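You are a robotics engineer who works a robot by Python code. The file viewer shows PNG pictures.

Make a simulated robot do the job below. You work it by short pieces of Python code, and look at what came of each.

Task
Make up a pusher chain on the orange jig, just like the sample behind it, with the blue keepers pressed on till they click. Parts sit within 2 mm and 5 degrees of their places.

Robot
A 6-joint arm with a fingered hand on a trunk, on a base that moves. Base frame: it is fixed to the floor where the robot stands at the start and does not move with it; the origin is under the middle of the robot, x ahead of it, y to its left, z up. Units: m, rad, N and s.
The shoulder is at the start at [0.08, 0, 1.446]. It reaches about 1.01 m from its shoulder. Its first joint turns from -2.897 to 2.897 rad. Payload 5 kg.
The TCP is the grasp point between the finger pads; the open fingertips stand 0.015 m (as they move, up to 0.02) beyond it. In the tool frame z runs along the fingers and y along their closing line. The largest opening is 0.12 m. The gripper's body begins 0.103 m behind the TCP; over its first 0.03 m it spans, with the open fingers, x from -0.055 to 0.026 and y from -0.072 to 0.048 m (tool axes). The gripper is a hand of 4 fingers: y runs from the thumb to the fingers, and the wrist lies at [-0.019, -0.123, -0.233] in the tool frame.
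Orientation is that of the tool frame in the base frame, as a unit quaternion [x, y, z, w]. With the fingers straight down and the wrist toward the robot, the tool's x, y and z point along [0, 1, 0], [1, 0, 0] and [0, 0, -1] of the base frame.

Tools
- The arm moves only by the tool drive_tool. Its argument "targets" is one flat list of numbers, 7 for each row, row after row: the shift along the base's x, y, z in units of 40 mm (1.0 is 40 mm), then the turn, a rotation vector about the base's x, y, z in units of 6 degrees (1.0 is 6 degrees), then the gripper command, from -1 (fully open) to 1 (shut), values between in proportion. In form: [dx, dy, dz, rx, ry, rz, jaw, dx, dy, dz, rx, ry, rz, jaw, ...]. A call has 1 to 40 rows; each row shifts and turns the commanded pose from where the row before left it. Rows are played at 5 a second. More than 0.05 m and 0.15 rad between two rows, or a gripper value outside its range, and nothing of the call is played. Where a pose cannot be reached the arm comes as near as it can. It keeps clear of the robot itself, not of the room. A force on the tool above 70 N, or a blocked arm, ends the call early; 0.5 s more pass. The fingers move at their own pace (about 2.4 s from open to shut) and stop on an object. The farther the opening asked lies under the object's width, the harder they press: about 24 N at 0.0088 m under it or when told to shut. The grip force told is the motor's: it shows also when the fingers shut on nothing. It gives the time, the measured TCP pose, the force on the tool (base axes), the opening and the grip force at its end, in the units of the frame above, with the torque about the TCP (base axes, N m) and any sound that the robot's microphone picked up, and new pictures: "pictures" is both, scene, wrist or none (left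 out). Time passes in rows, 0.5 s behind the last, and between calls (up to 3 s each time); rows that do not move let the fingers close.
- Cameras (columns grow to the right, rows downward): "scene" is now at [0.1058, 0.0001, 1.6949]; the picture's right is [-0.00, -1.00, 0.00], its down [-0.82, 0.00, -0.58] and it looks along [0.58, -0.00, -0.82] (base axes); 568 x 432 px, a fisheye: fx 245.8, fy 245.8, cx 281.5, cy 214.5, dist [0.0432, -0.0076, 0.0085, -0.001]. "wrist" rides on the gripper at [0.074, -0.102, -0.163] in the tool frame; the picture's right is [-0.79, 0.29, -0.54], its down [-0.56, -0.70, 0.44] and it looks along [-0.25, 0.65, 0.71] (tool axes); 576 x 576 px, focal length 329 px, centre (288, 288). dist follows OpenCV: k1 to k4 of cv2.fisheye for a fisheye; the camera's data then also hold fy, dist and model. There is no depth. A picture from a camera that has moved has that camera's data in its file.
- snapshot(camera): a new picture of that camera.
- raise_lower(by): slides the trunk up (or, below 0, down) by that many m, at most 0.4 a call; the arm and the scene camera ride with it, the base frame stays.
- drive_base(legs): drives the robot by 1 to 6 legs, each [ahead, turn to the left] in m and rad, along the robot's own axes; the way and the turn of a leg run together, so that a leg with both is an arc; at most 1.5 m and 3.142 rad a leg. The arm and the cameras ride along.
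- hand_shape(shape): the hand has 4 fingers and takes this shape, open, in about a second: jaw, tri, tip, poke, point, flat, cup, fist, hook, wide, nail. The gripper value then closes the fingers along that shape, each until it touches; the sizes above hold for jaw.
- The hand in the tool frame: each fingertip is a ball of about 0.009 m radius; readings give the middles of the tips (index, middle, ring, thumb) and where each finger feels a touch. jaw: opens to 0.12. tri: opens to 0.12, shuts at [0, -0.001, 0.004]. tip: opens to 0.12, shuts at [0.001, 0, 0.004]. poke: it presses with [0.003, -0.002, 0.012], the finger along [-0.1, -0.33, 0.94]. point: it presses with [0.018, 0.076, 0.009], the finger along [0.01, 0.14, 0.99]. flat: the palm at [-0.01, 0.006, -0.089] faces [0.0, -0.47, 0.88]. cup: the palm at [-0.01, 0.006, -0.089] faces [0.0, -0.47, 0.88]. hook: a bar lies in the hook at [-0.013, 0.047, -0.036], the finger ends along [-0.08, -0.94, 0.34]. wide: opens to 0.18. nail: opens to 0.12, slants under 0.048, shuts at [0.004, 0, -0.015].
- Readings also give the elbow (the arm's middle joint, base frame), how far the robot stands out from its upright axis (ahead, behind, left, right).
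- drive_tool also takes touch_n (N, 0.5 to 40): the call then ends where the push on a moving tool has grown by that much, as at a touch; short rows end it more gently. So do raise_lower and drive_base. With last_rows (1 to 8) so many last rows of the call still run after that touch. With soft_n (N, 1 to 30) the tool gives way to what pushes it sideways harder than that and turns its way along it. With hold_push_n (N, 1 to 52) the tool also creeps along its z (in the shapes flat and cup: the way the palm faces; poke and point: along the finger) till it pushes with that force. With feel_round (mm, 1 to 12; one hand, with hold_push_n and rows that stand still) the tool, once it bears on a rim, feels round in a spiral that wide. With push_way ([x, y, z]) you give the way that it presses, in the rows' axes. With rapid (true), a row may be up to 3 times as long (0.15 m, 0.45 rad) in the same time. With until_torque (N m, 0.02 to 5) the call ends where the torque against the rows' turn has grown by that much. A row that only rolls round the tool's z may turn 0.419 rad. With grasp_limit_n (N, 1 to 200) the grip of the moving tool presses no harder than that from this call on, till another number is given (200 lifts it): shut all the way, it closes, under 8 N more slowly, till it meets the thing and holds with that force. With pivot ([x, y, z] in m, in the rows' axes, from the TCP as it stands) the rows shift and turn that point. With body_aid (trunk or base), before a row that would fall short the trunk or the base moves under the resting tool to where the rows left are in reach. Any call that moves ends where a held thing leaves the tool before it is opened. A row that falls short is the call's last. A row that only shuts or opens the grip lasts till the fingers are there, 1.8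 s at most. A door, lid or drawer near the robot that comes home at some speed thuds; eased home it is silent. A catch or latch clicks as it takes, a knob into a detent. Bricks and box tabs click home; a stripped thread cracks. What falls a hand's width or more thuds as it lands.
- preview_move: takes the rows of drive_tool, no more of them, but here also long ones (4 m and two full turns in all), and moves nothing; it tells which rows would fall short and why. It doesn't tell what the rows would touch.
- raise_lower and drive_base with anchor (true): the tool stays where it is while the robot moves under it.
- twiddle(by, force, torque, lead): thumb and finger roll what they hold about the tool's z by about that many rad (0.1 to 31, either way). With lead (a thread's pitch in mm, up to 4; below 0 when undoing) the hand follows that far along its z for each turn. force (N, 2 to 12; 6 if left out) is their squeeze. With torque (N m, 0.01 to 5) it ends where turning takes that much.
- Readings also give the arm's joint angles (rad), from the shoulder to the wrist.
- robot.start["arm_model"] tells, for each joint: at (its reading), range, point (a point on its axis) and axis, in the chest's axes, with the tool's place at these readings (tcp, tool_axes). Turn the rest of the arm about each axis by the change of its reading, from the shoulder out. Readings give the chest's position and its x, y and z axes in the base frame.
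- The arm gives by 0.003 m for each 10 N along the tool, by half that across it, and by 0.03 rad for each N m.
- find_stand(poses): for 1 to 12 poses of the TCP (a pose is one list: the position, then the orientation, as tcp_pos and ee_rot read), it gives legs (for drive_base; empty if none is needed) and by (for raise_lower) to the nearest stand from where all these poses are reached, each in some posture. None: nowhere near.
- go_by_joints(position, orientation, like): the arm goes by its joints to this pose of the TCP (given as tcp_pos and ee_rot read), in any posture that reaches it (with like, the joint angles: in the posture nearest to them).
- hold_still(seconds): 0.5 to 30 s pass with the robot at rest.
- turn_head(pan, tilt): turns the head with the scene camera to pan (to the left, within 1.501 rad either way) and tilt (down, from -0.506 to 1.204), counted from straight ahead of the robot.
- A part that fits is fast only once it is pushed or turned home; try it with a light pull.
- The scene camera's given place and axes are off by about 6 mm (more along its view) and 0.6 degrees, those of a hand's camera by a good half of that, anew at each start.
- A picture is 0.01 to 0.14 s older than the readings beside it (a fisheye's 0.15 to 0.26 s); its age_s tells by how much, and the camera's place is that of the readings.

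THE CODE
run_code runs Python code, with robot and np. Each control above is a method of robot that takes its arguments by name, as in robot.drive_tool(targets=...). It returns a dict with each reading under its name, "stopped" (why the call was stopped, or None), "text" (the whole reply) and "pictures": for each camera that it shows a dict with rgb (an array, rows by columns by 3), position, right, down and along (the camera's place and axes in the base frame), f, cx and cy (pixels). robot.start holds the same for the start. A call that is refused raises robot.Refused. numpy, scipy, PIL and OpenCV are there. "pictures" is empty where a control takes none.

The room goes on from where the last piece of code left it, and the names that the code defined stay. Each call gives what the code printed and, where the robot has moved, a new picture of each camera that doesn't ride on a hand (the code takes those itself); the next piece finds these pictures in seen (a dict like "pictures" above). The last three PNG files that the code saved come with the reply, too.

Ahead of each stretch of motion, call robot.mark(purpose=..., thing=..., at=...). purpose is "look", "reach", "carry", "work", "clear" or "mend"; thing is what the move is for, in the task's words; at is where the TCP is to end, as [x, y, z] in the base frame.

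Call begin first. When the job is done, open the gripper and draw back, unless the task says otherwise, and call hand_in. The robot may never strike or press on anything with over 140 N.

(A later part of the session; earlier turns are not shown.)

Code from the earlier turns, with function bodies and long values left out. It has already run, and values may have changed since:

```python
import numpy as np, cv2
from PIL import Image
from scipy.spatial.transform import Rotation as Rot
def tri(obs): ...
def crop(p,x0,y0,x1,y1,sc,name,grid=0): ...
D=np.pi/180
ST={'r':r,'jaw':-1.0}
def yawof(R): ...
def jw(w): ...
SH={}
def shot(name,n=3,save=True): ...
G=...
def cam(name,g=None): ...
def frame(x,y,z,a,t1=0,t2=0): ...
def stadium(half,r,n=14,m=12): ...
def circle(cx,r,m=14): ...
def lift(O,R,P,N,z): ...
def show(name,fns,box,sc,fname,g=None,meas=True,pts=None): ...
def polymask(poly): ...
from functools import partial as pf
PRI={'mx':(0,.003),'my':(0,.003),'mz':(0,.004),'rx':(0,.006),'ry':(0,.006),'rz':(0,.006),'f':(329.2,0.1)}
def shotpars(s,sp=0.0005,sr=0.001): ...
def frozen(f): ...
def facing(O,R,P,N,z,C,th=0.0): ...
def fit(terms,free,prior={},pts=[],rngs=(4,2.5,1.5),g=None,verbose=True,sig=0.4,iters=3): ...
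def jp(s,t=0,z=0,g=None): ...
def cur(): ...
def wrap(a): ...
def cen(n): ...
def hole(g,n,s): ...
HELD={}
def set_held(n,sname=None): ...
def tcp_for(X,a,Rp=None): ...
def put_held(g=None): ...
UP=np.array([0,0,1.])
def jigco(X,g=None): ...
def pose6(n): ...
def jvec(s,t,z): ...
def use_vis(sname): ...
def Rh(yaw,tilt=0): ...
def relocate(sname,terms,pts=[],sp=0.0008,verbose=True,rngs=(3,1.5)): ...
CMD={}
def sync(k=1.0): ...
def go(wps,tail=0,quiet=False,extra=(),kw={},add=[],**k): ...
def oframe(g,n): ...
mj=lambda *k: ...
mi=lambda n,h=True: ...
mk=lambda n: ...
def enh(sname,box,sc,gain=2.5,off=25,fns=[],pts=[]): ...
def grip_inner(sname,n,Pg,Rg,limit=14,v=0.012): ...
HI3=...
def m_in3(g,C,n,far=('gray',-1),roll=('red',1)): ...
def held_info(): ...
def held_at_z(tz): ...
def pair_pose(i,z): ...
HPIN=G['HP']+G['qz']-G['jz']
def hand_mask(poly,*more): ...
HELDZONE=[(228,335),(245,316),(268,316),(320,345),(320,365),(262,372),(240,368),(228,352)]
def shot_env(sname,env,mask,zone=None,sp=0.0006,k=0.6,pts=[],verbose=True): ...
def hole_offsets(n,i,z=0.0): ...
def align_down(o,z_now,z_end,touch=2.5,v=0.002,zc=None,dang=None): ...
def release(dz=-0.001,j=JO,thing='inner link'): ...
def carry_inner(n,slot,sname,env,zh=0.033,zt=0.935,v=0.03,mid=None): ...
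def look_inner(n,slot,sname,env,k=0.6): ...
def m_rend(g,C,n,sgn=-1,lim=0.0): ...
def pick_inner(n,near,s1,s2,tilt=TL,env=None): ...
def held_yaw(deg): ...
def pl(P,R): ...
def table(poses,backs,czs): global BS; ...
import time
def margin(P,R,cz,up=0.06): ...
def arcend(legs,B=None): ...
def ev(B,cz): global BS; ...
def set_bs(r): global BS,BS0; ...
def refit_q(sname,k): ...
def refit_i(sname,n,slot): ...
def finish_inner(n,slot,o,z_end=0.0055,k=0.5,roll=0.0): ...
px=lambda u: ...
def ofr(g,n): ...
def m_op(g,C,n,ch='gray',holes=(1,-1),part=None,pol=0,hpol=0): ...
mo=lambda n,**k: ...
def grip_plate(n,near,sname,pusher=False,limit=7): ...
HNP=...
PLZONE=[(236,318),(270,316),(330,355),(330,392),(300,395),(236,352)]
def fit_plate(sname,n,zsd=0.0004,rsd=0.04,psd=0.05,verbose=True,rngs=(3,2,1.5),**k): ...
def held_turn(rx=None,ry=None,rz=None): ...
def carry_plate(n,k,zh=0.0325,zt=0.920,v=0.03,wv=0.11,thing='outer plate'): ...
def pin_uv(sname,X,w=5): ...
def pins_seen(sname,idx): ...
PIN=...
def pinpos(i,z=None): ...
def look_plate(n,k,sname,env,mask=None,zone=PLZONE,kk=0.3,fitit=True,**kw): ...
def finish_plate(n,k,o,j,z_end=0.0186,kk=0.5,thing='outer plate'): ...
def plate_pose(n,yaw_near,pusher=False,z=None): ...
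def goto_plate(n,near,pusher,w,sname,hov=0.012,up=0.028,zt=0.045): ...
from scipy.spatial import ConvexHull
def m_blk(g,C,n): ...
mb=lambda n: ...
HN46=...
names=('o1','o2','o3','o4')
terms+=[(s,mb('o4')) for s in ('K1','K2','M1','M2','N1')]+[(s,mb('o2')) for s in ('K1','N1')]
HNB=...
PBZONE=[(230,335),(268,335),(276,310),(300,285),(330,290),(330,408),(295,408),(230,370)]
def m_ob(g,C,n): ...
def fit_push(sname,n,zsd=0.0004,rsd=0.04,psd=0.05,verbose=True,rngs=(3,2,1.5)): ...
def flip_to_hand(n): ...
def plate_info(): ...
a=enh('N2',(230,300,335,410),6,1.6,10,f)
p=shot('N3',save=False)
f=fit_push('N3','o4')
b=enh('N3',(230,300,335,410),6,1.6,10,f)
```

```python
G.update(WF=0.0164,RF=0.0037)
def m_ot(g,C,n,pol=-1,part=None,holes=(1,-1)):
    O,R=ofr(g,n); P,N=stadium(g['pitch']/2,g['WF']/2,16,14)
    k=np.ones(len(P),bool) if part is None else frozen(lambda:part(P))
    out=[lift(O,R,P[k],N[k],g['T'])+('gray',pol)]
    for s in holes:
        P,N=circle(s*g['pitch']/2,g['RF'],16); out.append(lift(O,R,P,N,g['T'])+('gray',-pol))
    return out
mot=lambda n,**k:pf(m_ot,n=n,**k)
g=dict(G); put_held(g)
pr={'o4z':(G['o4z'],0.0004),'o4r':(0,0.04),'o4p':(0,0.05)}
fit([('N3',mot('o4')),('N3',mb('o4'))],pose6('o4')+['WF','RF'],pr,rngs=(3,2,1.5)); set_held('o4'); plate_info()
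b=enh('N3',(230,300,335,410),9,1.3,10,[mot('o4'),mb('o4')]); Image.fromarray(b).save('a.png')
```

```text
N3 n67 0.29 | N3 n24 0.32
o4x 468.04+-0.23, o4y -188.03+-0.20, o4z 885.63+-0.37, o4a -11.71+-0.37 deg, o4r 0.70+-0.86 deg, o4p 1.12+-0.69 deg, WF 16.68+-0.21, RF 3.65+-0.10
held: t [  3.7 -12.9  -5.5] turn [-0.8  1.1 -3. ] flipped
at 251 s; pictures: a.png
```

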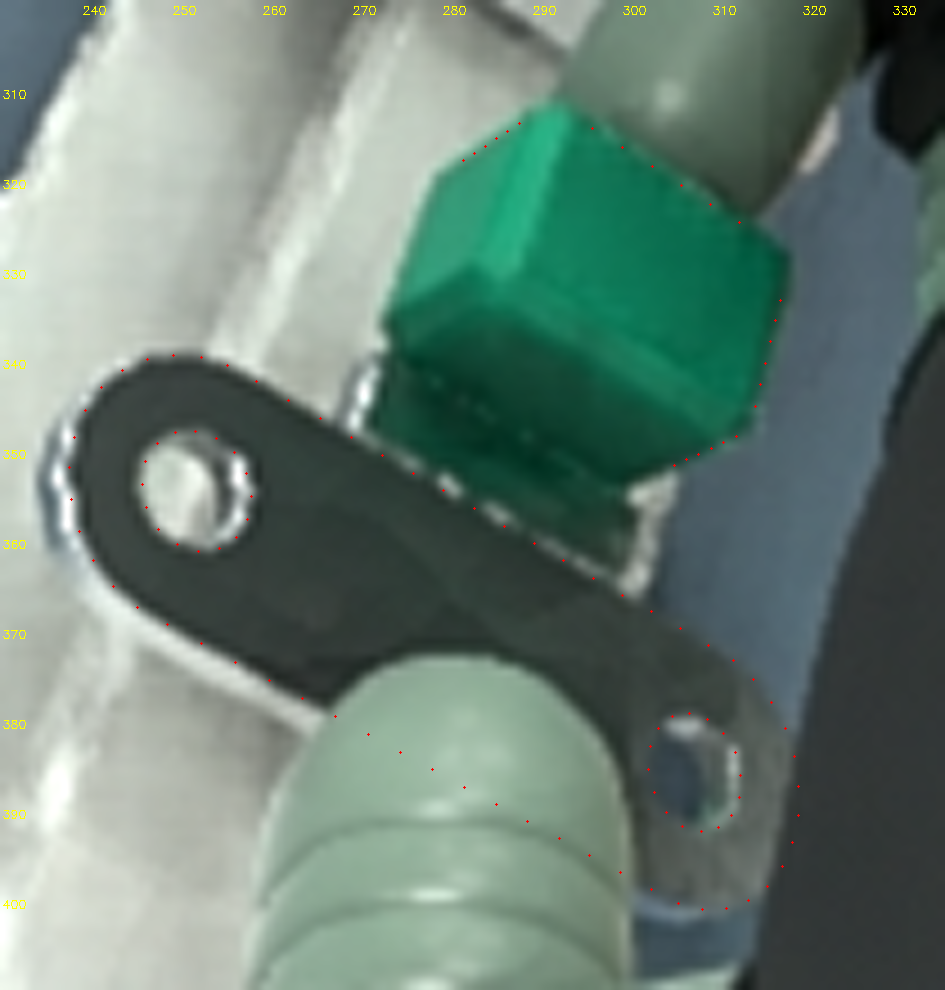

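```python
def hole_offsets(n,i,z=0.0):
    O,R=oframe(G,n); o=[]; sg=np.sign(R[:,0]@jvec(1,0,0))
    for s,k in ((sg,i),(-sg,i+1)):
        X=O+R@[s*0.01905,0,z]; o.append(jigco(X)-jigco(pinpos(k,0)))
    o=np.array(o); print('holes off the pins (s,t) and height, mm: left',(o[0]*1e3).round(2),'right',(o[1]*1e3).round(2),'roll %.1f pitch %.1f'%(G[n+'r']/D,G[n+'p']/D)); return o
def carry_plate(n,k,zh=0.0325,zt=0.920,v=0.03,wv=0.11,thing='outer plate',level=0.5):
    X,a=pair_pose(2*k+1,zh); fl=HELD['R'][0,0]<0; Pt,Rt=tcp_for(X,a-np.pi*fl); P0=CMD['P'].copy()
    R0=Rh(yawof(Rt)); Rt=Rot.from_rotvec((Rt*R0.inv()).as_rotvec()*level)*R0; Pt=X-Rt.apply(HELD['t'])
    robot.mark(purpose='carry',thing=thing,at=[float(x) for x in Pt-(zh-0.019)*UP])
    d=(Pt-P0)*[1,1,0]; u=d/np.linalg.norm(d)
    f=min(0.5,0.04/np.linalg.norm(d)); Rm=Rot.from_rotvec((Rt*CMD['R'].inv()).as_rotvec()*f)*CMD['R']
    wps=[(np.r_[(P0+f*d)[:2],zt-0.005],Rm),(np.r_[(Pt-0.015*u)[:2],zt],Rt),(Pt,Rt)]
    return go(wps,v=v,wv=wv,blend=0.015,dec=5,tail=2,extra=('fingertips',))
carry_plate('o4',3,thing='pusher plate')
ENV=[mj(),mi('i2'),mi('i3')]
p=shot('N4'); p['mask']=HNB; shot_env('N4',ENV,HNB,PBZONE,k=0.6); put_held(); o=hole_offsets('o4',7); pins_seen('N4',[4,5,6])
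a=enh('N4',(215,300,335,410),6,1.6,10,[mot('o4'),mb('o4')],[pinpos(i,HPIN) for i in (7,8)]); b=enh('N4',(215,300,335,410),6,1.6,10); Image.fromarray(np.hstack([a,b])).save('a.png')
```

```text
t 255.1 tcp [ 0.6823 -0.0428  0.899 ] yaw -18.02 z_t [-0.006 -0.006] F [0.1, -0.3, -0.1] w 0.032 gf 7.9 stop: None
    mean force: [0.45, 0.17, 0.09]
    fingertips: [[0.0036, 0.025, -0.0142], [-0.0119, -0.0035, -0.0688], [-0.0324, -0.0058, -0.0777], [0.0027, -0.0275, -0.0159]]
    touch: [[0.002, 0.0187, -0.0129], -, -, [-0.001, -0.0209, -0.0055]]
N4 n58 0.16 | N4 n41 0.85 | N4 n46 0.34
N4_0 0.23+-0.25, N4_1 -0.68+-0.22, N4_2 -0.16+-0.27, N4_3 -0.93+-1.02, N4_4 0.38+-1.24, N4_5 -0.14+-0.71
   seen - commanded (mm, mrad) [ 1.4  0.9 -0.9] [ 0.5 -2.7  4.5]
holes off the pins (s,t) and height, mm: left [ 1.19 -0.98 31.81] right [ 1.19 -1.15 31.4 ] roll 0.5 pitch 0.6
N4 {4: [-0.04, 0.12], 5: [-0.25, 0.21], 6: [-0.41, 0.26]}
at 255 s; pictures: scene, w.png, a.png
```

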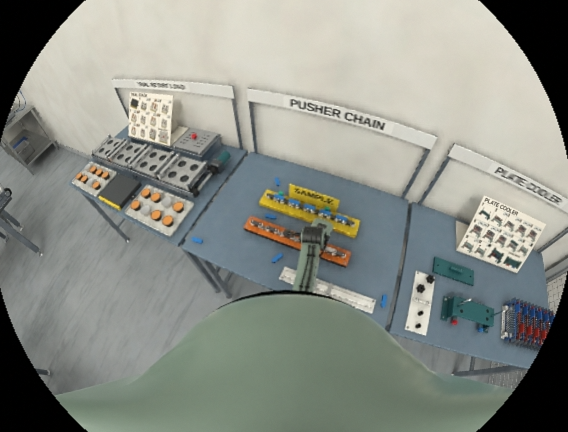

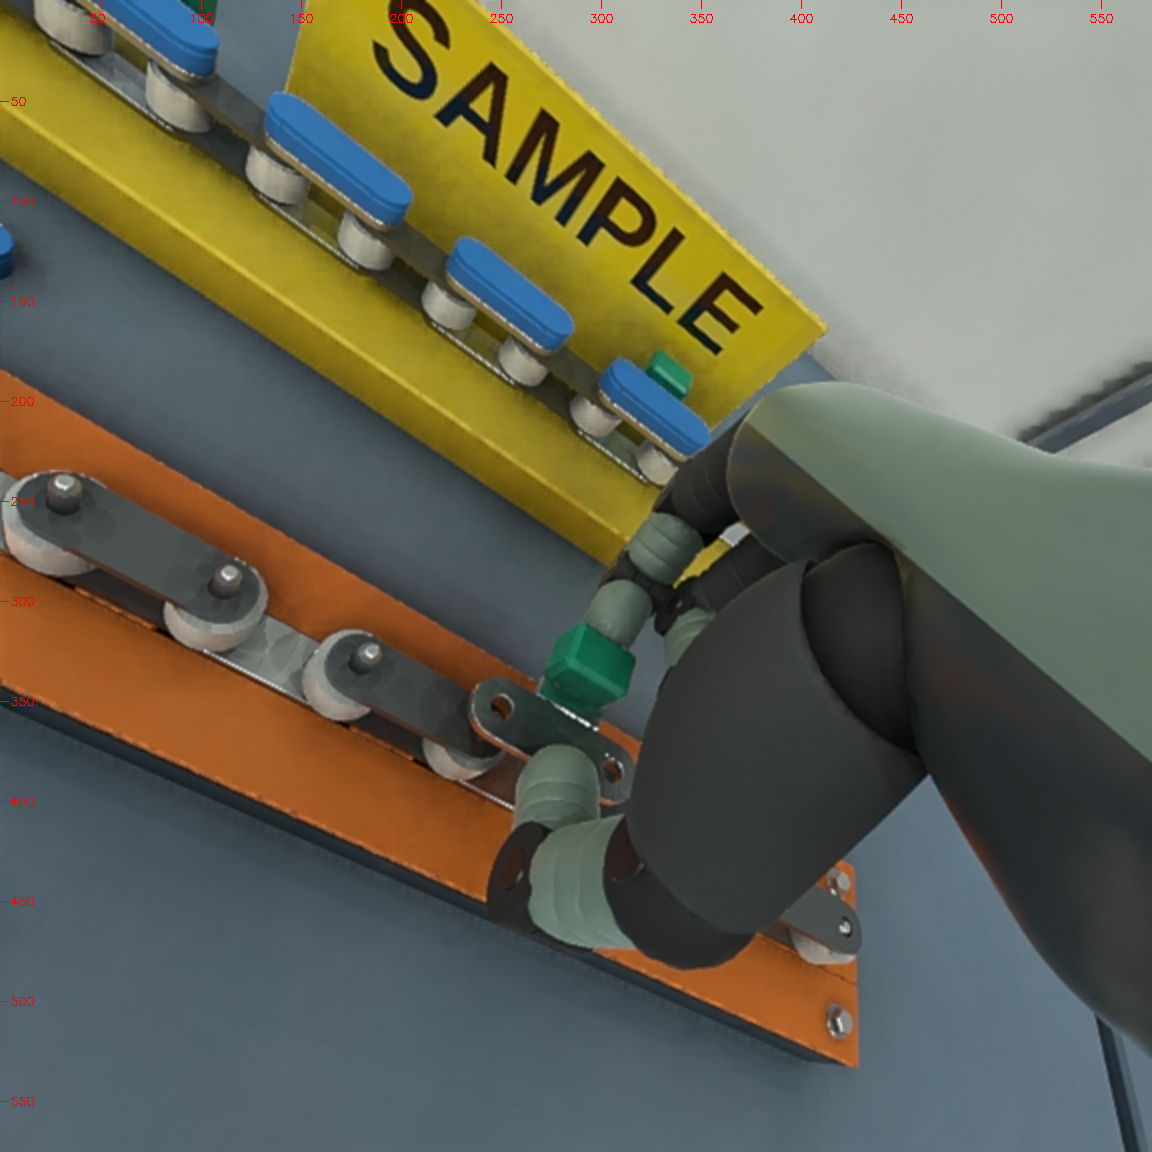

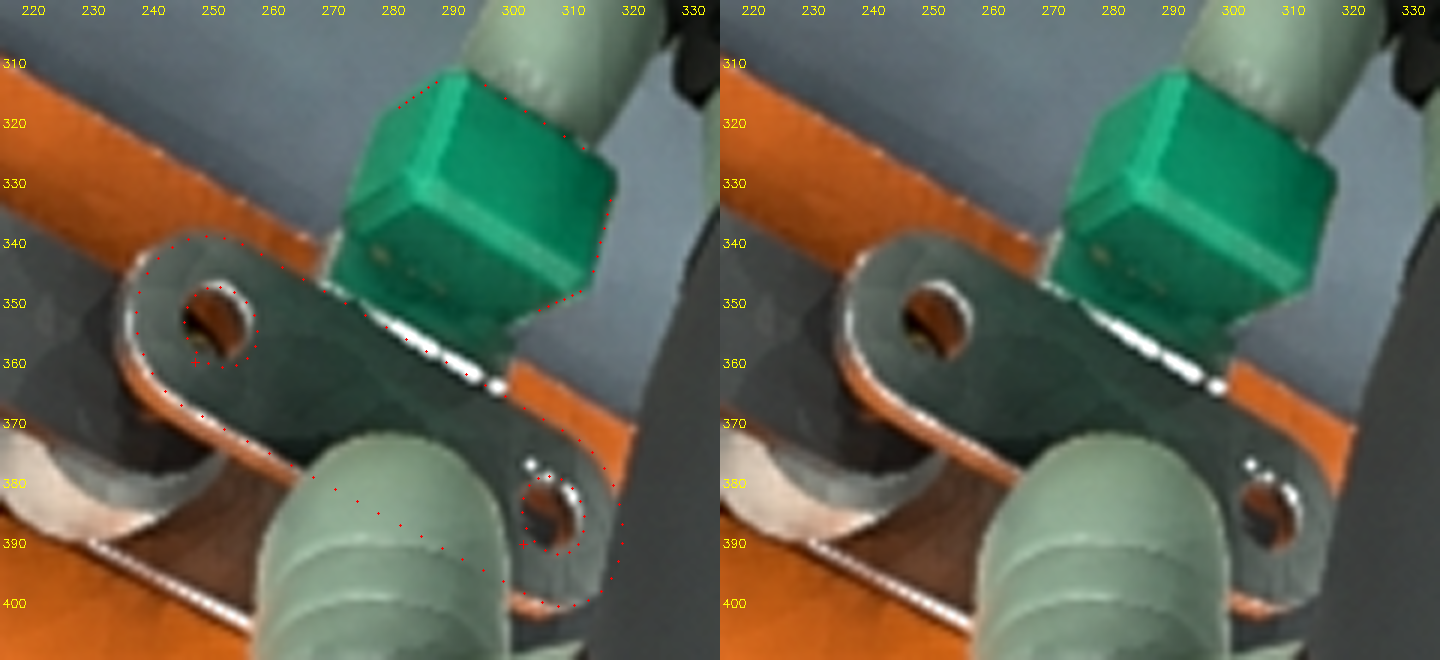

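```python
o=o+[0.0002,-0.0001,0]
r=align_down(o,0.0316,0.0247,touch=2.0,v=0.0016,zc=0.0308)
def look_plate(n,k,sname,env,mask=None,zone=PLZONE,kk=0.3,blk=False,save=False):
    mask=HNP if mask is None else mask
    p=shot(sname,save=save); p['mask']=mask; shot_env(sname,env,mask,zone,k=kk,verbose=False); put_held(); o=hole_offsets(n,2*k+1); f=[mot(n)]+([mb(n)] if blk else [])
    a=enh(sname,(215,300,335,410),6,1.6,10,f,[pinpos(i,HPIN) for i in (2*k+1,2*k+2)]); b=enh(sname,(215,300,335,410),6,1.6,10); Image.fromarray(np.hstack([a,b])).save('a.png'); return o
o=look_plate('o4',3,'N5',ENV,HNB,PBZONE,blk=True)
```

```text
t 256.6 tcp [ 0.6807 -0.0449  0.8916] yaw -18.44 z_t [-0.008 -0.005] F [0.0, 0.5, -0.3] w 0.0323 gf 7.7 stop: None
    fingertips: [[0.0036, 0.025, -0.0142], [-0.0119, -0.0035, -0.0688], [-0.0324, -0.0058, -0.0777], [0.0027, -0.0275, -0.0159]]
    touch: [[0.0023, 0.0182, -0.0118], -, -, [-0.0006, -0.0207, -0.0064]]
   seen - commanded (mm, mrad) [-0.1 -0.7 -0.8] [ 1.4  0.4 -1.7]
holes off the pins (s,t) and height, mm: left [-0.91 -0.08 24.2 ] right [-0.9   0.06 23.75] roll 0.4 pitch 0.7
at 257 s; pictures: scene, a.png
```

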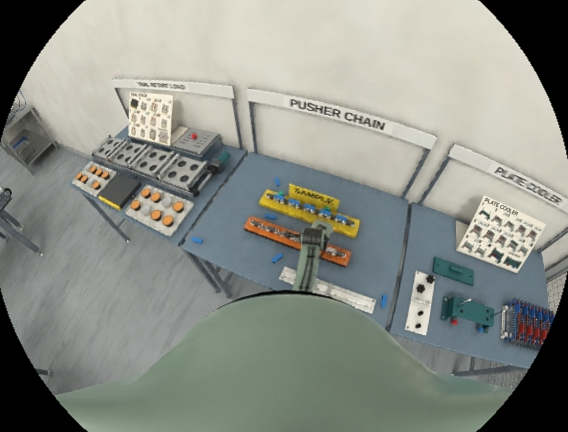

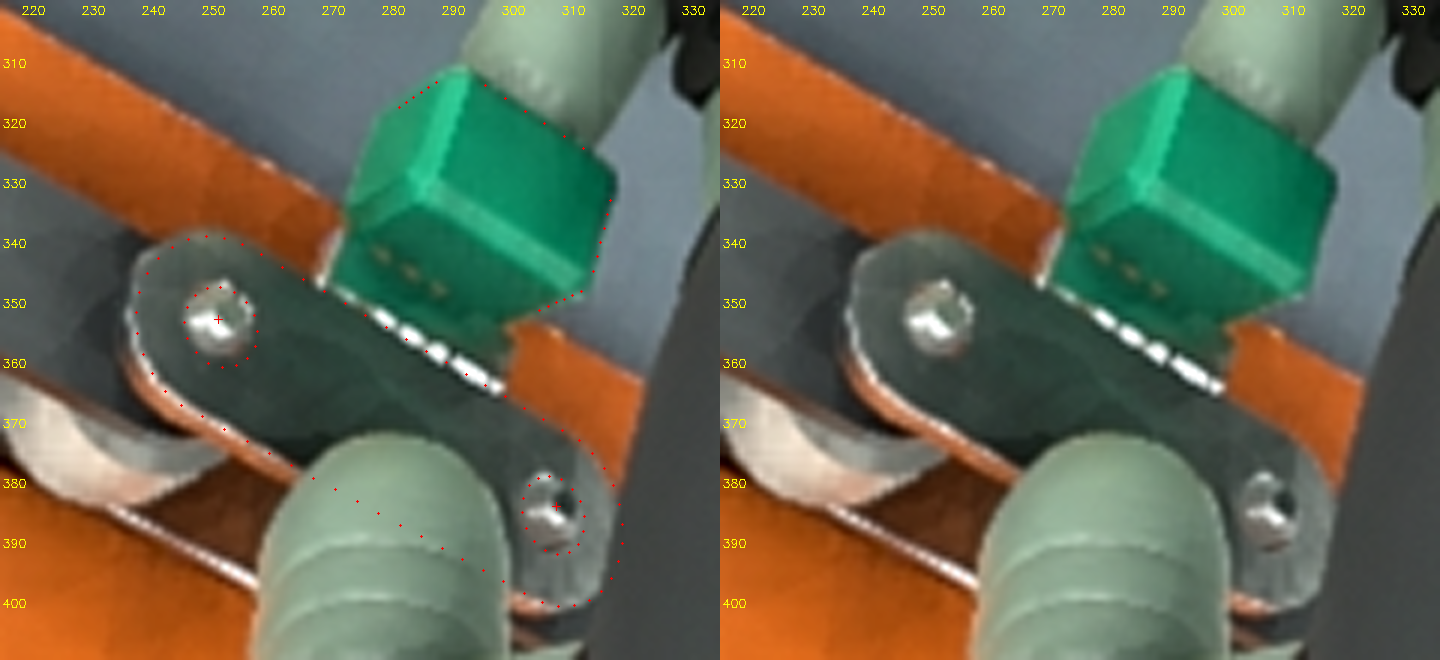

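```python
def finish_plate(n,k,o,j,z_end=0.0186,kk=0.5,thing='outer plate'):
    z=o[:,2].mean(); m=o.mean(0)
    r=go([(CMD['P']+jvec(-kk*m[0],-kk*m[1],0)+(z_end-z)*UP,None)],v=0.002,acc=1,kw=dict(touch_n=3.0))
    put_held(); zz=G[n+'z']-G['jz']; print('plate height',zz)
    if zz>0.0225: return False
    release(0,j,thing); X,a=pair_pose(2*k+1,G['HI']); G.update({n+'x':X[0],n+'y':X[1],n+'z':X[2],n+'a':a-np.pi*(HELD['R'][0,0]<0),n+'r':0.,n+'p':0.}); return True
if finish_plate('o4',3,o,jw(0.045),thing='pusher plate'):
    p=shot('N6',save=False); p['mask']=HN46
    a=enh('N6',(215,300,335,410),8,1.6,10,[mot('o4'),mb('o4')],[pinpos(i,HPIN) for i in (7,8)]); Image.fromarray(a).save('a.png')
```

```text
t 258.0 tcp [ 0.6802 -0.0454  0.8876] yaw -18.42 z_t [-0.009 -0.007] F [0.1, -0.4, 0.3] w 0.0326 gf 7.7 stop: stopped in row 3: the force on the tool changed by as much as was asked; the commanded pose now lies on the row's line, as far along as the tool got
    touch: [[0.0012, 0.0195, -0.0133], -, -, [-0.0005, -0.021, -0.0061]]
    stopped in row 3: the force on the tool changed by as much as was asked; the commanded pose now lies on the row's line, as far along as the tool got
plate height 0.020398655745821892
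t 259.6 tcp [ 0.6802 -0.0454  0.8874] yaw -18.42 z_t [-0.009 -0.007] F [0.7, -0.6, -0.5] w 0.0439 gf 0.0 stop: None
    mean force: [0.02, 0.13, 0.1]
at 260 s; pictures: scene, a.png
```

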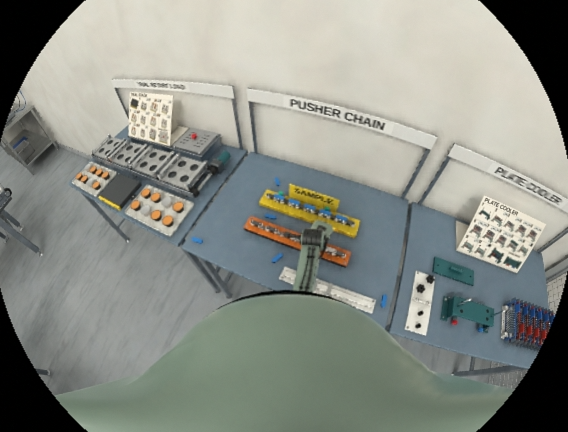

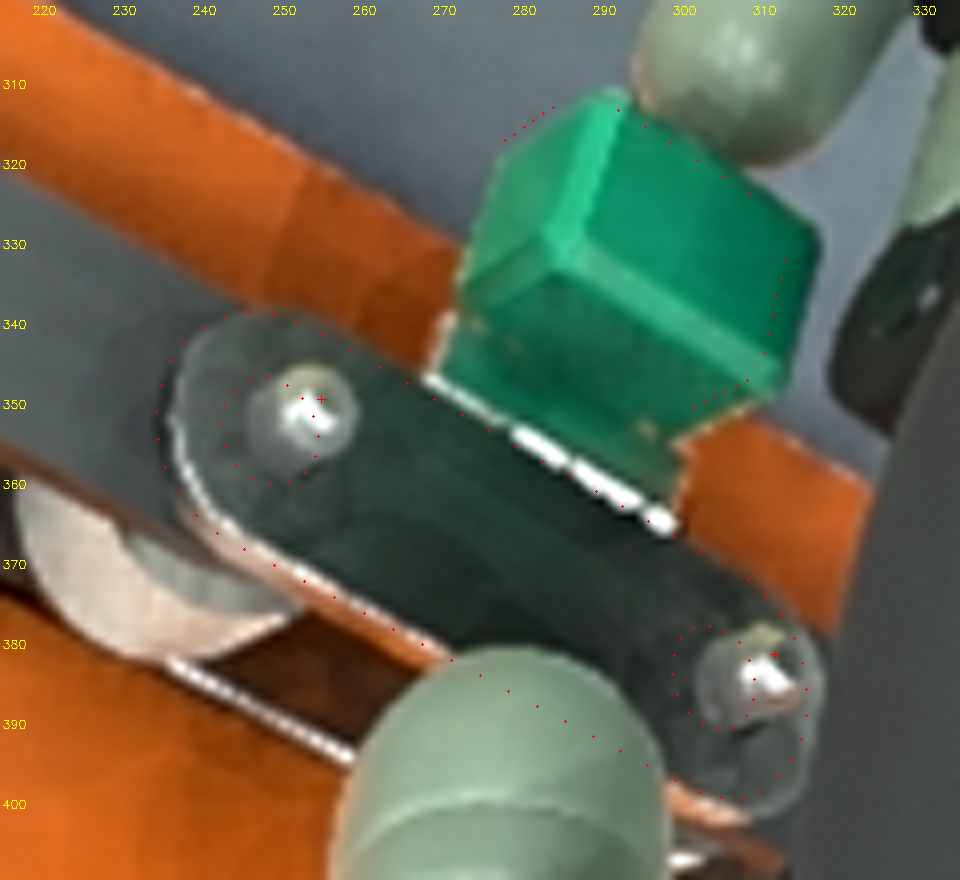

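```python
SH['N6']['mask']=hand_mask(HN46,PBZONE); relocate('N6',ENV,sp=0.0006); SH['N6']['mask']=HN46
g=dict(G); fit([('N6',mot('o4')),('N6',mb('o4'))],pose6('o4'),{'o4x':(G['o4x'],0.0004),'o4y':(G['o4y'],0.0004)},rngs=(4,3,1.5),g=g)
print('height',g['o4z']-G['jz'],jigco(np.array([g['o4x'],g['o4y'],g['o4z']]))*1e3)
G0=dict(G); G.update(g)
a=enh('N6',(215,300,335,410),6,1.6,10,[mot('o4'),mb('o4'),mi('i3')],[pinpos(i,HPIN) for i in (7,8)]); G.update(G0)
b=crop(SH['N4'],125,40,235,150,6,None,10); Image.fromarray(np.hstack([a,b])).save('a.png')
Image.fromarray(crop(SH['N4'],0,0,130,80,10,None,10)).save('b.png')
```

```text
N6 n55 0.14 | N6 n57 0.61 | N6 n38 0.97
N6_0 0.47+-0.24, N6_1 -0.19+-0.21, N6_2 -0.35+-0.24, N6_3 0.29+-1.00, N6_4 -0.43+-1.23, N6_5 -1.60+-0.71
N6 n57 0.35 | N6 n20 0.29
o4x 669.27+-0.24, o4y -37.44+-0.29, o4z 893.22+-0.52, o4a -106.22+-0.46 deg, o4r -2.41+-0.80 deg, o4p 1.53+-0.79 deg
height 0.020437037222031496 [-77.3076   0.3686  20.437 ]
at 260 s; pictures: a.png, b.png
```

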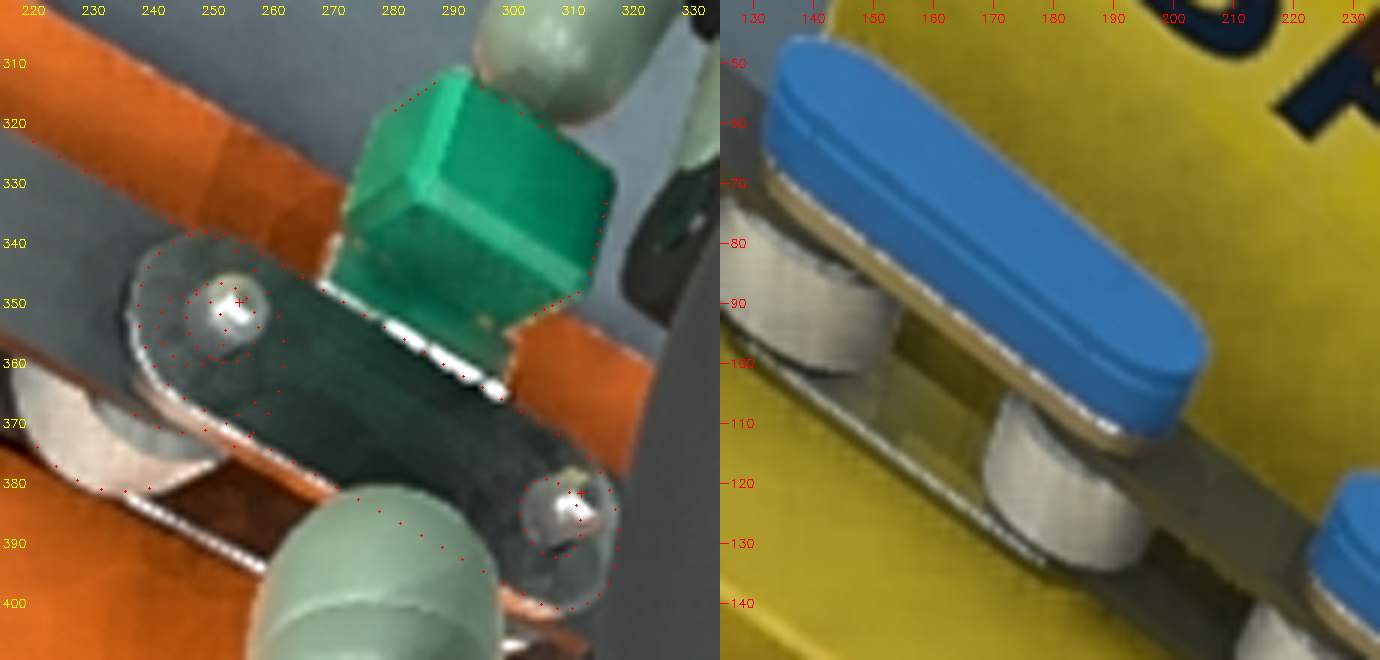

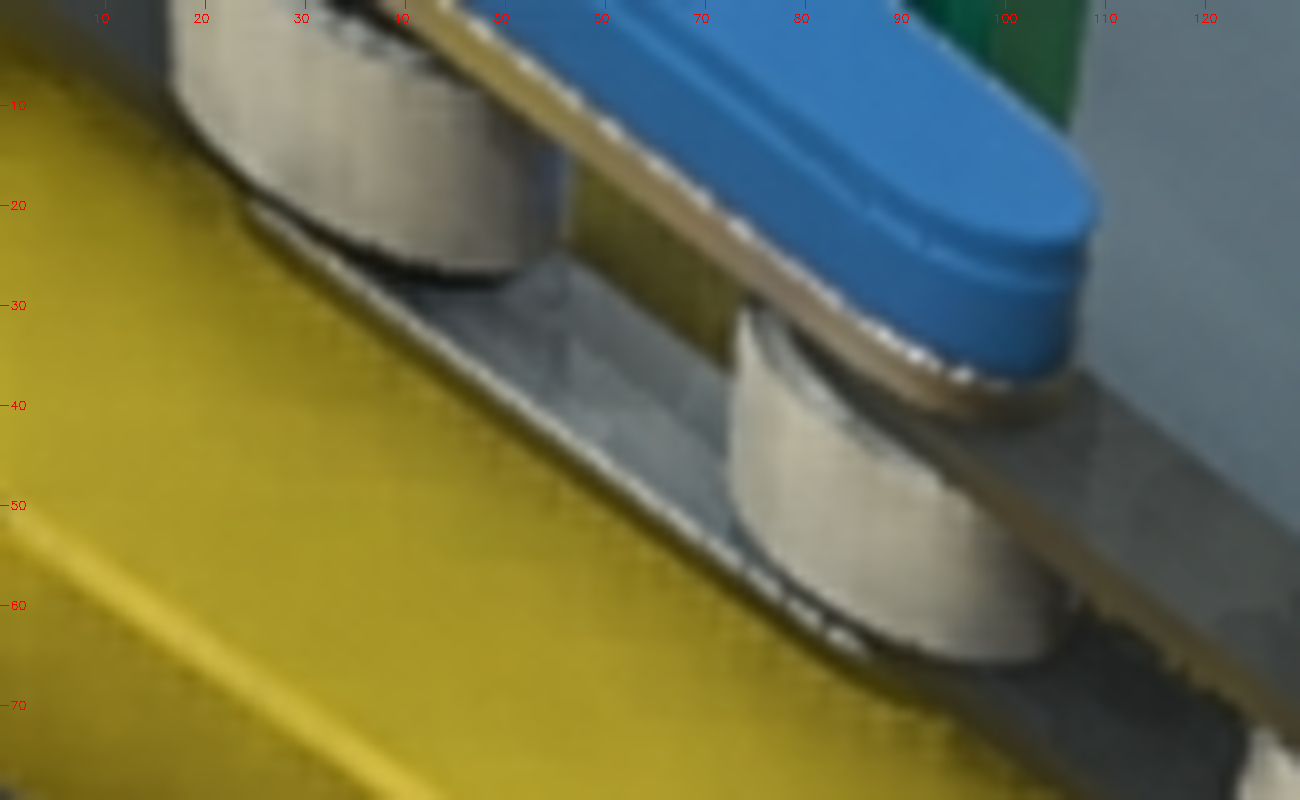

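```python
g=dict(G)
views={'i2':['I1','I3','I4','N4','N6','J3','J4'],'i3':['J3','J4','K1','K2','K3','K4','K5','M4','N4'],'i4':['K1','K2','K3','K4','K5','M4'],'i1':['H3','H4','I3','I4'],'i6':['G1','G3','G4','H3']}
for s in ('M4','N4','N6'): SH[s]['mask']=hand_mask(SH[s]['mask'],PLZONE,PBZONE)
for s in ('G3','G4','H3','H4','I3','I4','J3','J4','K3','K4','K5'): SH[s]['mask']=hand_mask(HI3,HELDZONE)
allsh=sorted({s for v in views.values() for s in v})
terms=[(s,mi(n,False)) for n,v in views.items() for s in v]+[(s,mj()) for s in allsh]+[('G1',mk('k4')),('I1',mk('k4')),('I3',mk('k4')),('I4',mk('k4')),('G3',mk('k2')),('H3',mk('k2')),('H4',mk('k2')),('G4',mk('k2'))]
free=[n+c for n in views for c in 'xyza']+[s+'_%d'%i for s in allsh for i in range(6)]
for s in allsh: shotpars(s,0.0006,0.0015)
t0=time.time(); fit(terms,free,PRI,rngs=(2,1.5),g=g,verbose=False); print(time.time()-t0)
for n,sl in (('i6',0),('i1',1),('i2',2),('i3',3),('i4',4)): print(n,round((g[n+'z']-g['jz'])*1e3,2),[((jigco(hole(g,n,s))[:2]-[0.20955-0.0381*(2*sl+(s<0)),0])*1e3).round(2).tolist() for s in (1,-1)])
gJ=g
Image.fromarray(np.hstack([show('K2',[mi('i4',False),mi('i3',False),mj()],(230,0,330,160),6,None,g=g),show('I1',[mi('i2',False),mj()],(370,416,470,576),6,None,g=g)])).save('a.png')
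```

```text
2.796055316925049
i6 0.55 [[-0.08, -0.24], [-0.08, -0.63]]
i1 0.43 [[-0.6, -0.11], [-0.6, -0.52]]
i2 0.68 [[-0.17, -0.54], [-0.17, -0.74]]
i3 0.28 [[-0.63, -0.82], [-0.63, -0.64]]
i4 0.37 [[-1.03, -0.49], [-1.02, 0.4]]
at 260 s; pictures: a.png
```

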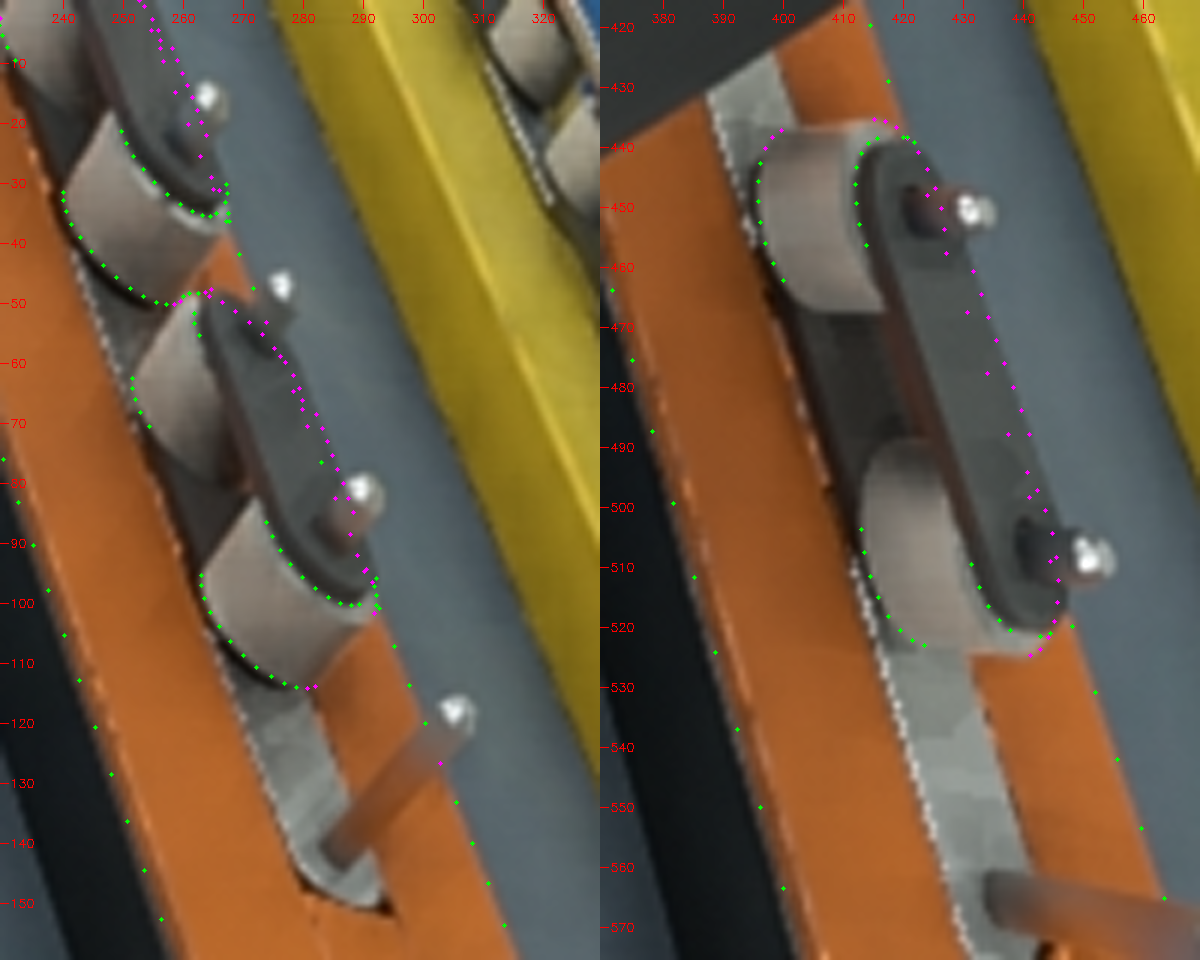

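```python
g=dict(gJ)
# sample: right-hand keeper and links, from K3 / K5 / K2
def tr(obs):
    X,e=tri([(cam(s,g),np.array(u,float)) for s,u in obs]); return X
Xh=tr([('K3',(322.8,227.5)),('K5',(345.8,214.2)),('K4',(334.3,225.3))]); print(jigco(Xh)*1e3)
Xl=tr([('G3',(230.8,143.8)),('H3',(151.8,74.8)),('G4',(243.8,138.5)),('H4',(157.8,63.3))]); print(jigco(Xl)*1e3)
```

```text
[-208.5477 -159.349    25.4851]
[ 209.7625 -166.402    21.2274]
at 260 s; pictures: none, as the robot has not moved
```

```python
X0=jp(0,-0.163,0); g.update(Sx=X0[0],Sy=X0[1],Sa=G['ja'],Szl=G['jz']+0.0045,Szk=G['jz']+0.0045+0.0209)
def m_srol(g,C):
    out=[]
    O,R=frame(g['Sx'],g['Sy'],g['Szl'],g['Sa'])
    for i in range(12):
        P,N=circle(0.20955-0.0381*i,g['RR'],28); f=facing(O,R,P,N,0.003,C,0.35)
        out.append(lift(O,R,P[f],N[f],g['T']+g['RG'])+('blu',1))
    return out
def m_skp(g,C):
    out=[]; O,R=frame(g['Sx'],g['Sy'],g['Szk'],g['Sa'])
    for k in range(5):
        P,N=stadium(g['pitch']/2,g['WK']/2,8,8); P=P+[(2-k)*0.0762,0]; f=facing(O,R,P,N,0,C)
        out.append(lift(O,R,P,N,g['HK']*(1-f))+('br',1))
    return out
vs=['G3','G4','H3','H4','I3','I4','J3','J4','K1','K2','K3','K4','K5','M4','N4']
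fit([(s,m_skp) for s in vs],['Sx','Sy','Sa','Szk'],{},rngs=(8,5,3,2),g=g)
fit([(s,m_skp) for s in vs]+[(s,m_srol) for s in vs],['Szl'],{},rngs=(5,3),g=g)
terms2=terms+[(s,m_skp) for s in vs]+[(s,m_srol) for s in vs]
fit(terms2,free+['Sx','Sy','Sa','Szk','Szl'],PRI,rngs=(2,1.5),g=g,verbose=False)
print('sample link z',(g['Szl']-g['jz'])*1e3,'keeper bottom over link bottom',(g['Szk']-g['Szl'])*1e3,jigco(np.array([g['Sx'],g['Sy'],g['Szl']]))*1e3,g['Sa']/D)
for n,sl in (('i6',0),('i1',1),('i2',2),('i3',3),('i4',4)): print(n,round((g[n+'z']-g['jz'])*1e3,2),[((jigco(hole(g,n,s))[:2]-[0.20955-0.0381*(2*sl+(s<0)),0])*1e3).round(2).tolist() for s in (1,-1)])
Image.fromarray(np.hstack([show('N4',[m_skp,m_srol],(115,35,295,200),5,None,g=g),show('K2',[m_skp,m_srol],(330,30,430,195),5,None,g=g)])).save('a.png')
```

```text
G3 n46 0.32 | G4 n42 0.35 | H3 n77 0.41 | H4 n76 0.55 | I3 n109 0.40 | I4 n102 0.65 | J3 n114 0.48 | J4 n105 0.48 | K1 n129 0.36 | K2 n112 0.44 | K3 n96 0.44 | K4 n91 0.53 | K5 n83 0.46 | M4 n108 0.37 | N4 n105 0.57
Sx 849.00+-0.13, Sy -5.60+-0.05, Sa 75.06+-0.02 deg, Szk 899.36+-0.08
G3 n46 0.32 | G4 n42 0.35 | H3 n77 0.41 | H4 n76 0.55 | I3 n109 0.39 | I4 n103 0.67 | J3 n114 0.47 | J4 n105 0.48 | K1 n130 0.37 | K2 n112 0.44 | K3 n96 0.44 | K4 n91 0.53 | K5 n83 0.46 | M4 n108 0.37 | N4 n106 0.59 | G3 n40 0.32 | G4 n38 0.45 | H3 n60 0.45 | H4 n55 0.35 | I3 n79 0.19 | I4 n73 0.70 | J3 n75 0.30 | J4 n73 0.22 | K1 n78 0.45 | K2 n69 0.54 | K3 n78 0.34 | K4 n71 0.30 | K5 n67 0.50 | M4 n78 0.43 | N4 n76 0.83
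Szl 876.73+-0.03
sample link z 4.230948587908623 keeper bottom over link bottom 22.505843615385324 [  -0.1179 -164.6452    4.2309] 75.06109887337982
i6 0.56 [[-0.14, -0.25], [-0.14, -0.65]]
i1 0.53 [[-0.67, -0.07], [-0.67, -0.46]]
i2 0.62 [[-0.17, -0.58], [-0.17, -0.76]]
i3 0.52 [[-0.54, -0.7], [-0.54, -0.51]]
i4 0.49 [[-0.82, -0.43], [-0.81, 0.45]]
at 260 s; pictures: a.png
```

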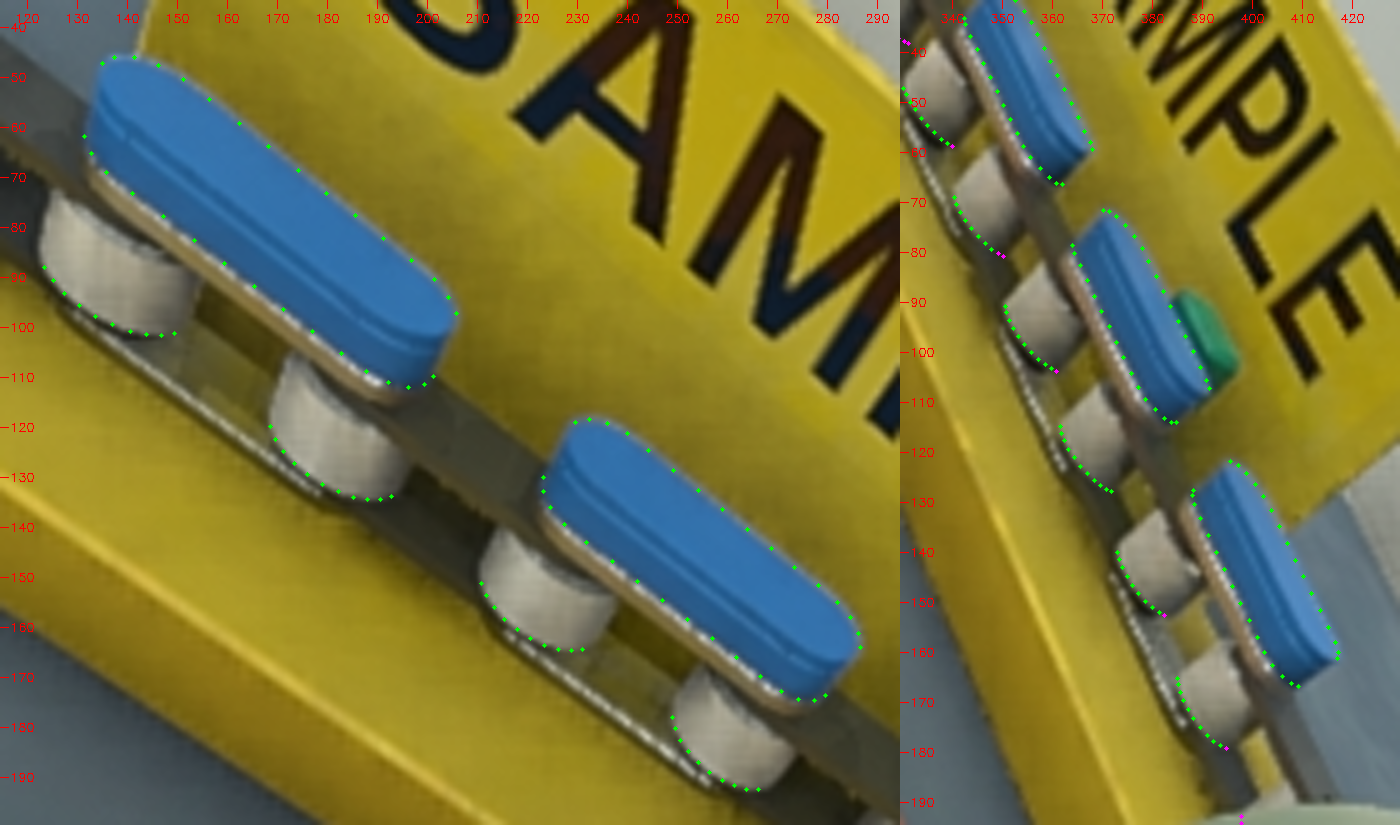

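```python
for k in g:
    if not k.startswith(('o1','o2','o3','o4','o5')): G[k]=g[k]
ZP=0.0205; ZK=0.02305
G['o4z']=G['o5z']=G['jz']+ZP; G['i5z']=G['jz']+0.0005
SMP=[m_skp,m_srol]
PIN.update({1:(-0.4,-0.15),2:(-0.5,0.0),3:(-0.5,-0.3),4:(-0.35,-0.5),5:(-0.35,-0.55),6:(-0.45,-0.55),7:(-0.55,-0.35),8:(-0.6,-0.2),9:(-0.55,0.45),10:(-0.5,-0.2)})
def finish_plate(n,k,o,j,z_end=0.0207,kk=0.5,thing='outer plate'):
    z=o[:,2].mean(); m=o.mean(0)
    r=go([(CMD['P']+jvec(-kk*m[0],-kk*m[1],0)+(z_end-z)*UP,None)],v=0.002,acc=1,kw=dict(touch_n=3.0))
    put_held(); zz=G[n+'z']-G['jz']; print('plate height',zz)
    if zz>0.0232: return False
    release(0,j,thing); X,a=pair_pose(2*k+1,ZP); G.update({n+'x':X[0],n+'y':X[1],n+'z':X[2],n+'a':a-np.pi*(HELD['R'][0,0]<0),n+'r':0.,n+'p':0.}); return True
p=goto_plate('o3',75*D,False,0.029,'P1',up=0.032)
```

```text
t 264.1 tcp [ 0.4907 -0.1201  0.8681] yaw 75.47 z_t [0.006 0.002] F [-0.1, 0.7, 0.2] w 0.0296 gf 0.1 stop: None
    mean force: [-0.47, -0.6, 0.22]
    fingertips: [[0.0032, 0.0245, -0.0147], [-0.0122, -0.005, -0.0562], [-0.0326, -0.0081, -0.0655], [0.0027, -0.0249, -0.0177]]
at 264 s; pictures: scene, w.png
```

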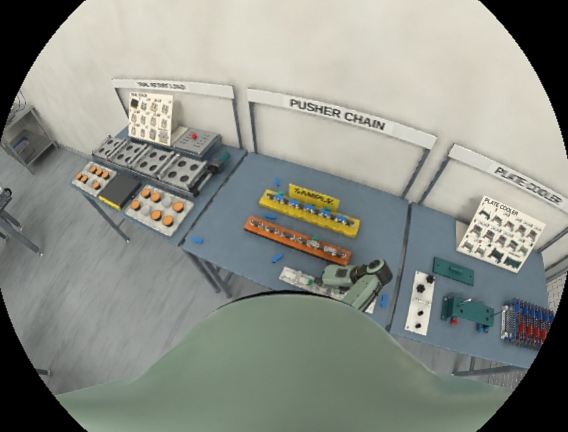

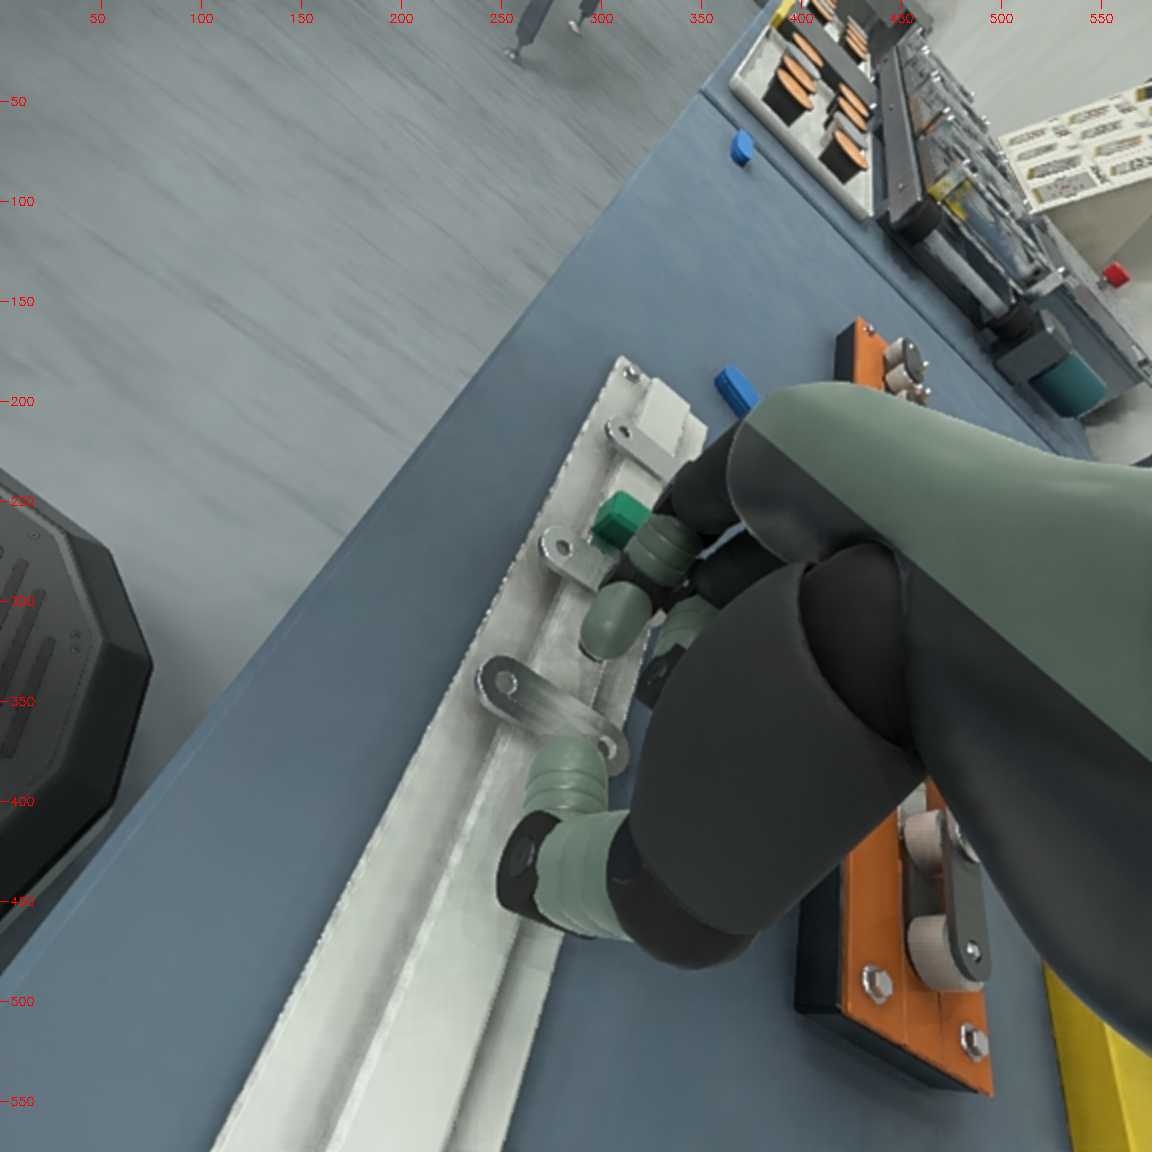

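```python
HN29=SH['M1']['mask']; SH['P1']['mask']=HN29
shot_env('P1',[mj(),mi('i5'),mk('k4'),mb('o2'),mk('k3')],HN29,k=0.6)
old=cen('o3'); fit([('P1',mot('o3'))],['o3x','o3y','o3a'],{},rngs=(3,2,1.5)); print((cen('o3')-old)*1e3)
a=enh('P1',(230,310,335,400),7,1.3,10,[mot('o3')])
def pick_plain(n,near,s2,s3,k,a):
    p=grip_plate(n,near,s2); p['mask']=HNP
    G[n+'a']=yawof(cur()[1])+np.pi/2+wrap(2*(G[n+'a']-yawof(cur()[1])-np.pi/2))/2
    G.update({n+'z':G['oz'],n+'r':0.,n+'p':0.}); sync(0.5)
    fit([(s2,mot(n))],pose6(n),{n+'z':(G['oz'],0.0004),n+'r':(0,0.02),n+'p':(0,0.02)},rngs=(4,3,2,1.5)); set_held(n); plate_info()
    if ST['r']['grip_width']<0.006 or ST['r']['grip_width']>0.014: crop(p,210,290,340,410,8,'a.png',10); raise SystemExit('odd grip')
    robot.mark(purpose='carry',thing='outer plate',at=[float(x) for x in jp((2-k)*0.0762,0,0.014)])
    r=go([(CMD['P']+0.024*UP,None)],v=0.008,acc=2,extra=('fingertips',))
    p=shot(s3,save=False); p['mask']=HNP; put_held()
    fit([(s3,mot(n))],pose6(n),{n+'z':(G[n+'z'],0.0004),n+'r':(G[n+'r'],0.03),n+'p':(G[n+'p'],0.04)},rngs=(3,2,1.5)); set_held(n); plate_info()
    b=enh(s3,(230,310,335,400),7,1.3,10,[mot(n)]); Image.fromarray(np.hstack([a,b])).save('a.png')
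pick_plain('o3',75*D,'P2','P3',2,a)
```

```text
P1 n37 0.28 | P1 n35 0.41 | P1 n21 0.28 | P1 n10 0.10 | P1 n47 0.17
P1_0 -0.26+-0.32, P1_1 -0.36+-0.22, P1_2 -0.68+-0.29, P1_3 0.74+-0.51, P1_4 1.10+-1.08, P1_5 -0.01+-0.63
   seen - commanded (mm, mrad) [-0.5 -0.1 -1.1] [ 2.9 -5.1 -3.2]
P1 n56 0.22
o3x 487.51+-0.12, o3y -120.30+-0.11, o3a -15.00+-0.38 deg
[-0.1176  0.1334  0.    ]
t 265.2 tcp [ 0.4895 -0.1192  0.8581] yaw 74.96 z_t [-0.006  0.004] F [-0.1, 0.2, 1.0] w 0.0296 gf 0.1 stop: None
    touch: [[0.0079, 0.0182, -0.0053], -, -, -]
t 266.9 tcp [ 0.4899 -0.1191  0.8581] yaw 74.92 z_t [-0.005  0.005] F [-0.3, 0.9, 2.6] w 0.0113 gf 7.5 stop: None
    mean force: [0.37, 0.86, 2.79]
    fingertips: [[0.0048, 0.0128, -0.0151], [-0.0122, -0.005, -0.0562], [-0.0326, -0.0081, -0.0655], [0.0023, -0.0183, -0.0159]]
    touch: [[0.0071, 0.0084, -0.0063], -, -, [-0.0009, -0.0111, -0.0066]]
   seen - commanded (mm, mrad) [0. 0. 0.] [0. 0. 0.]
P2 n50 0.26
o3x 486.91+-0.25, o3y -119.84+-0.23, o3z 862.97+-0.38, o3a 165.39+-0.56 deg, o3r -0.47+-0.91 deg, o3p 0.32+-0.75 deg
held: t [ 2.7 -1.5 -4.9] turn [-0.3 -0.7 -0.5] 
t 268.2 tcp [ 0.4905 -0.12    0.8794] yaw 75.01 z_t [-0.004  0.001] F [1.2, 0.8, 0.7] w 0.0107 gf 6.6 stop: None
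    fingertips: [[0.0048, 0.0128, -0.0151], [-0.0109, -0.0031, -0.0689], [-0.0333, -0.0061, -0.0773], [0.0027, -0.0184, -0.0176]]
    touch: [[-0.0005, 0.0073, -0.0066], -, -, [-0.0024, -0.0105, -0.0068]]
P3 n67 0.22
o3x 487.37+-0.25, o3y -120.40+-0.22, o3z 884.35+-0.39, o3a 165.21+-0.60 deg, o3r 0.14+-0.98 deg, o3p 1.67+-0.83 deg
held: t [ 3.  -1.2 -4.9] turn [ 0.1 -1.9 -0.2]
at 268 s; pictures: scene, a.png
```

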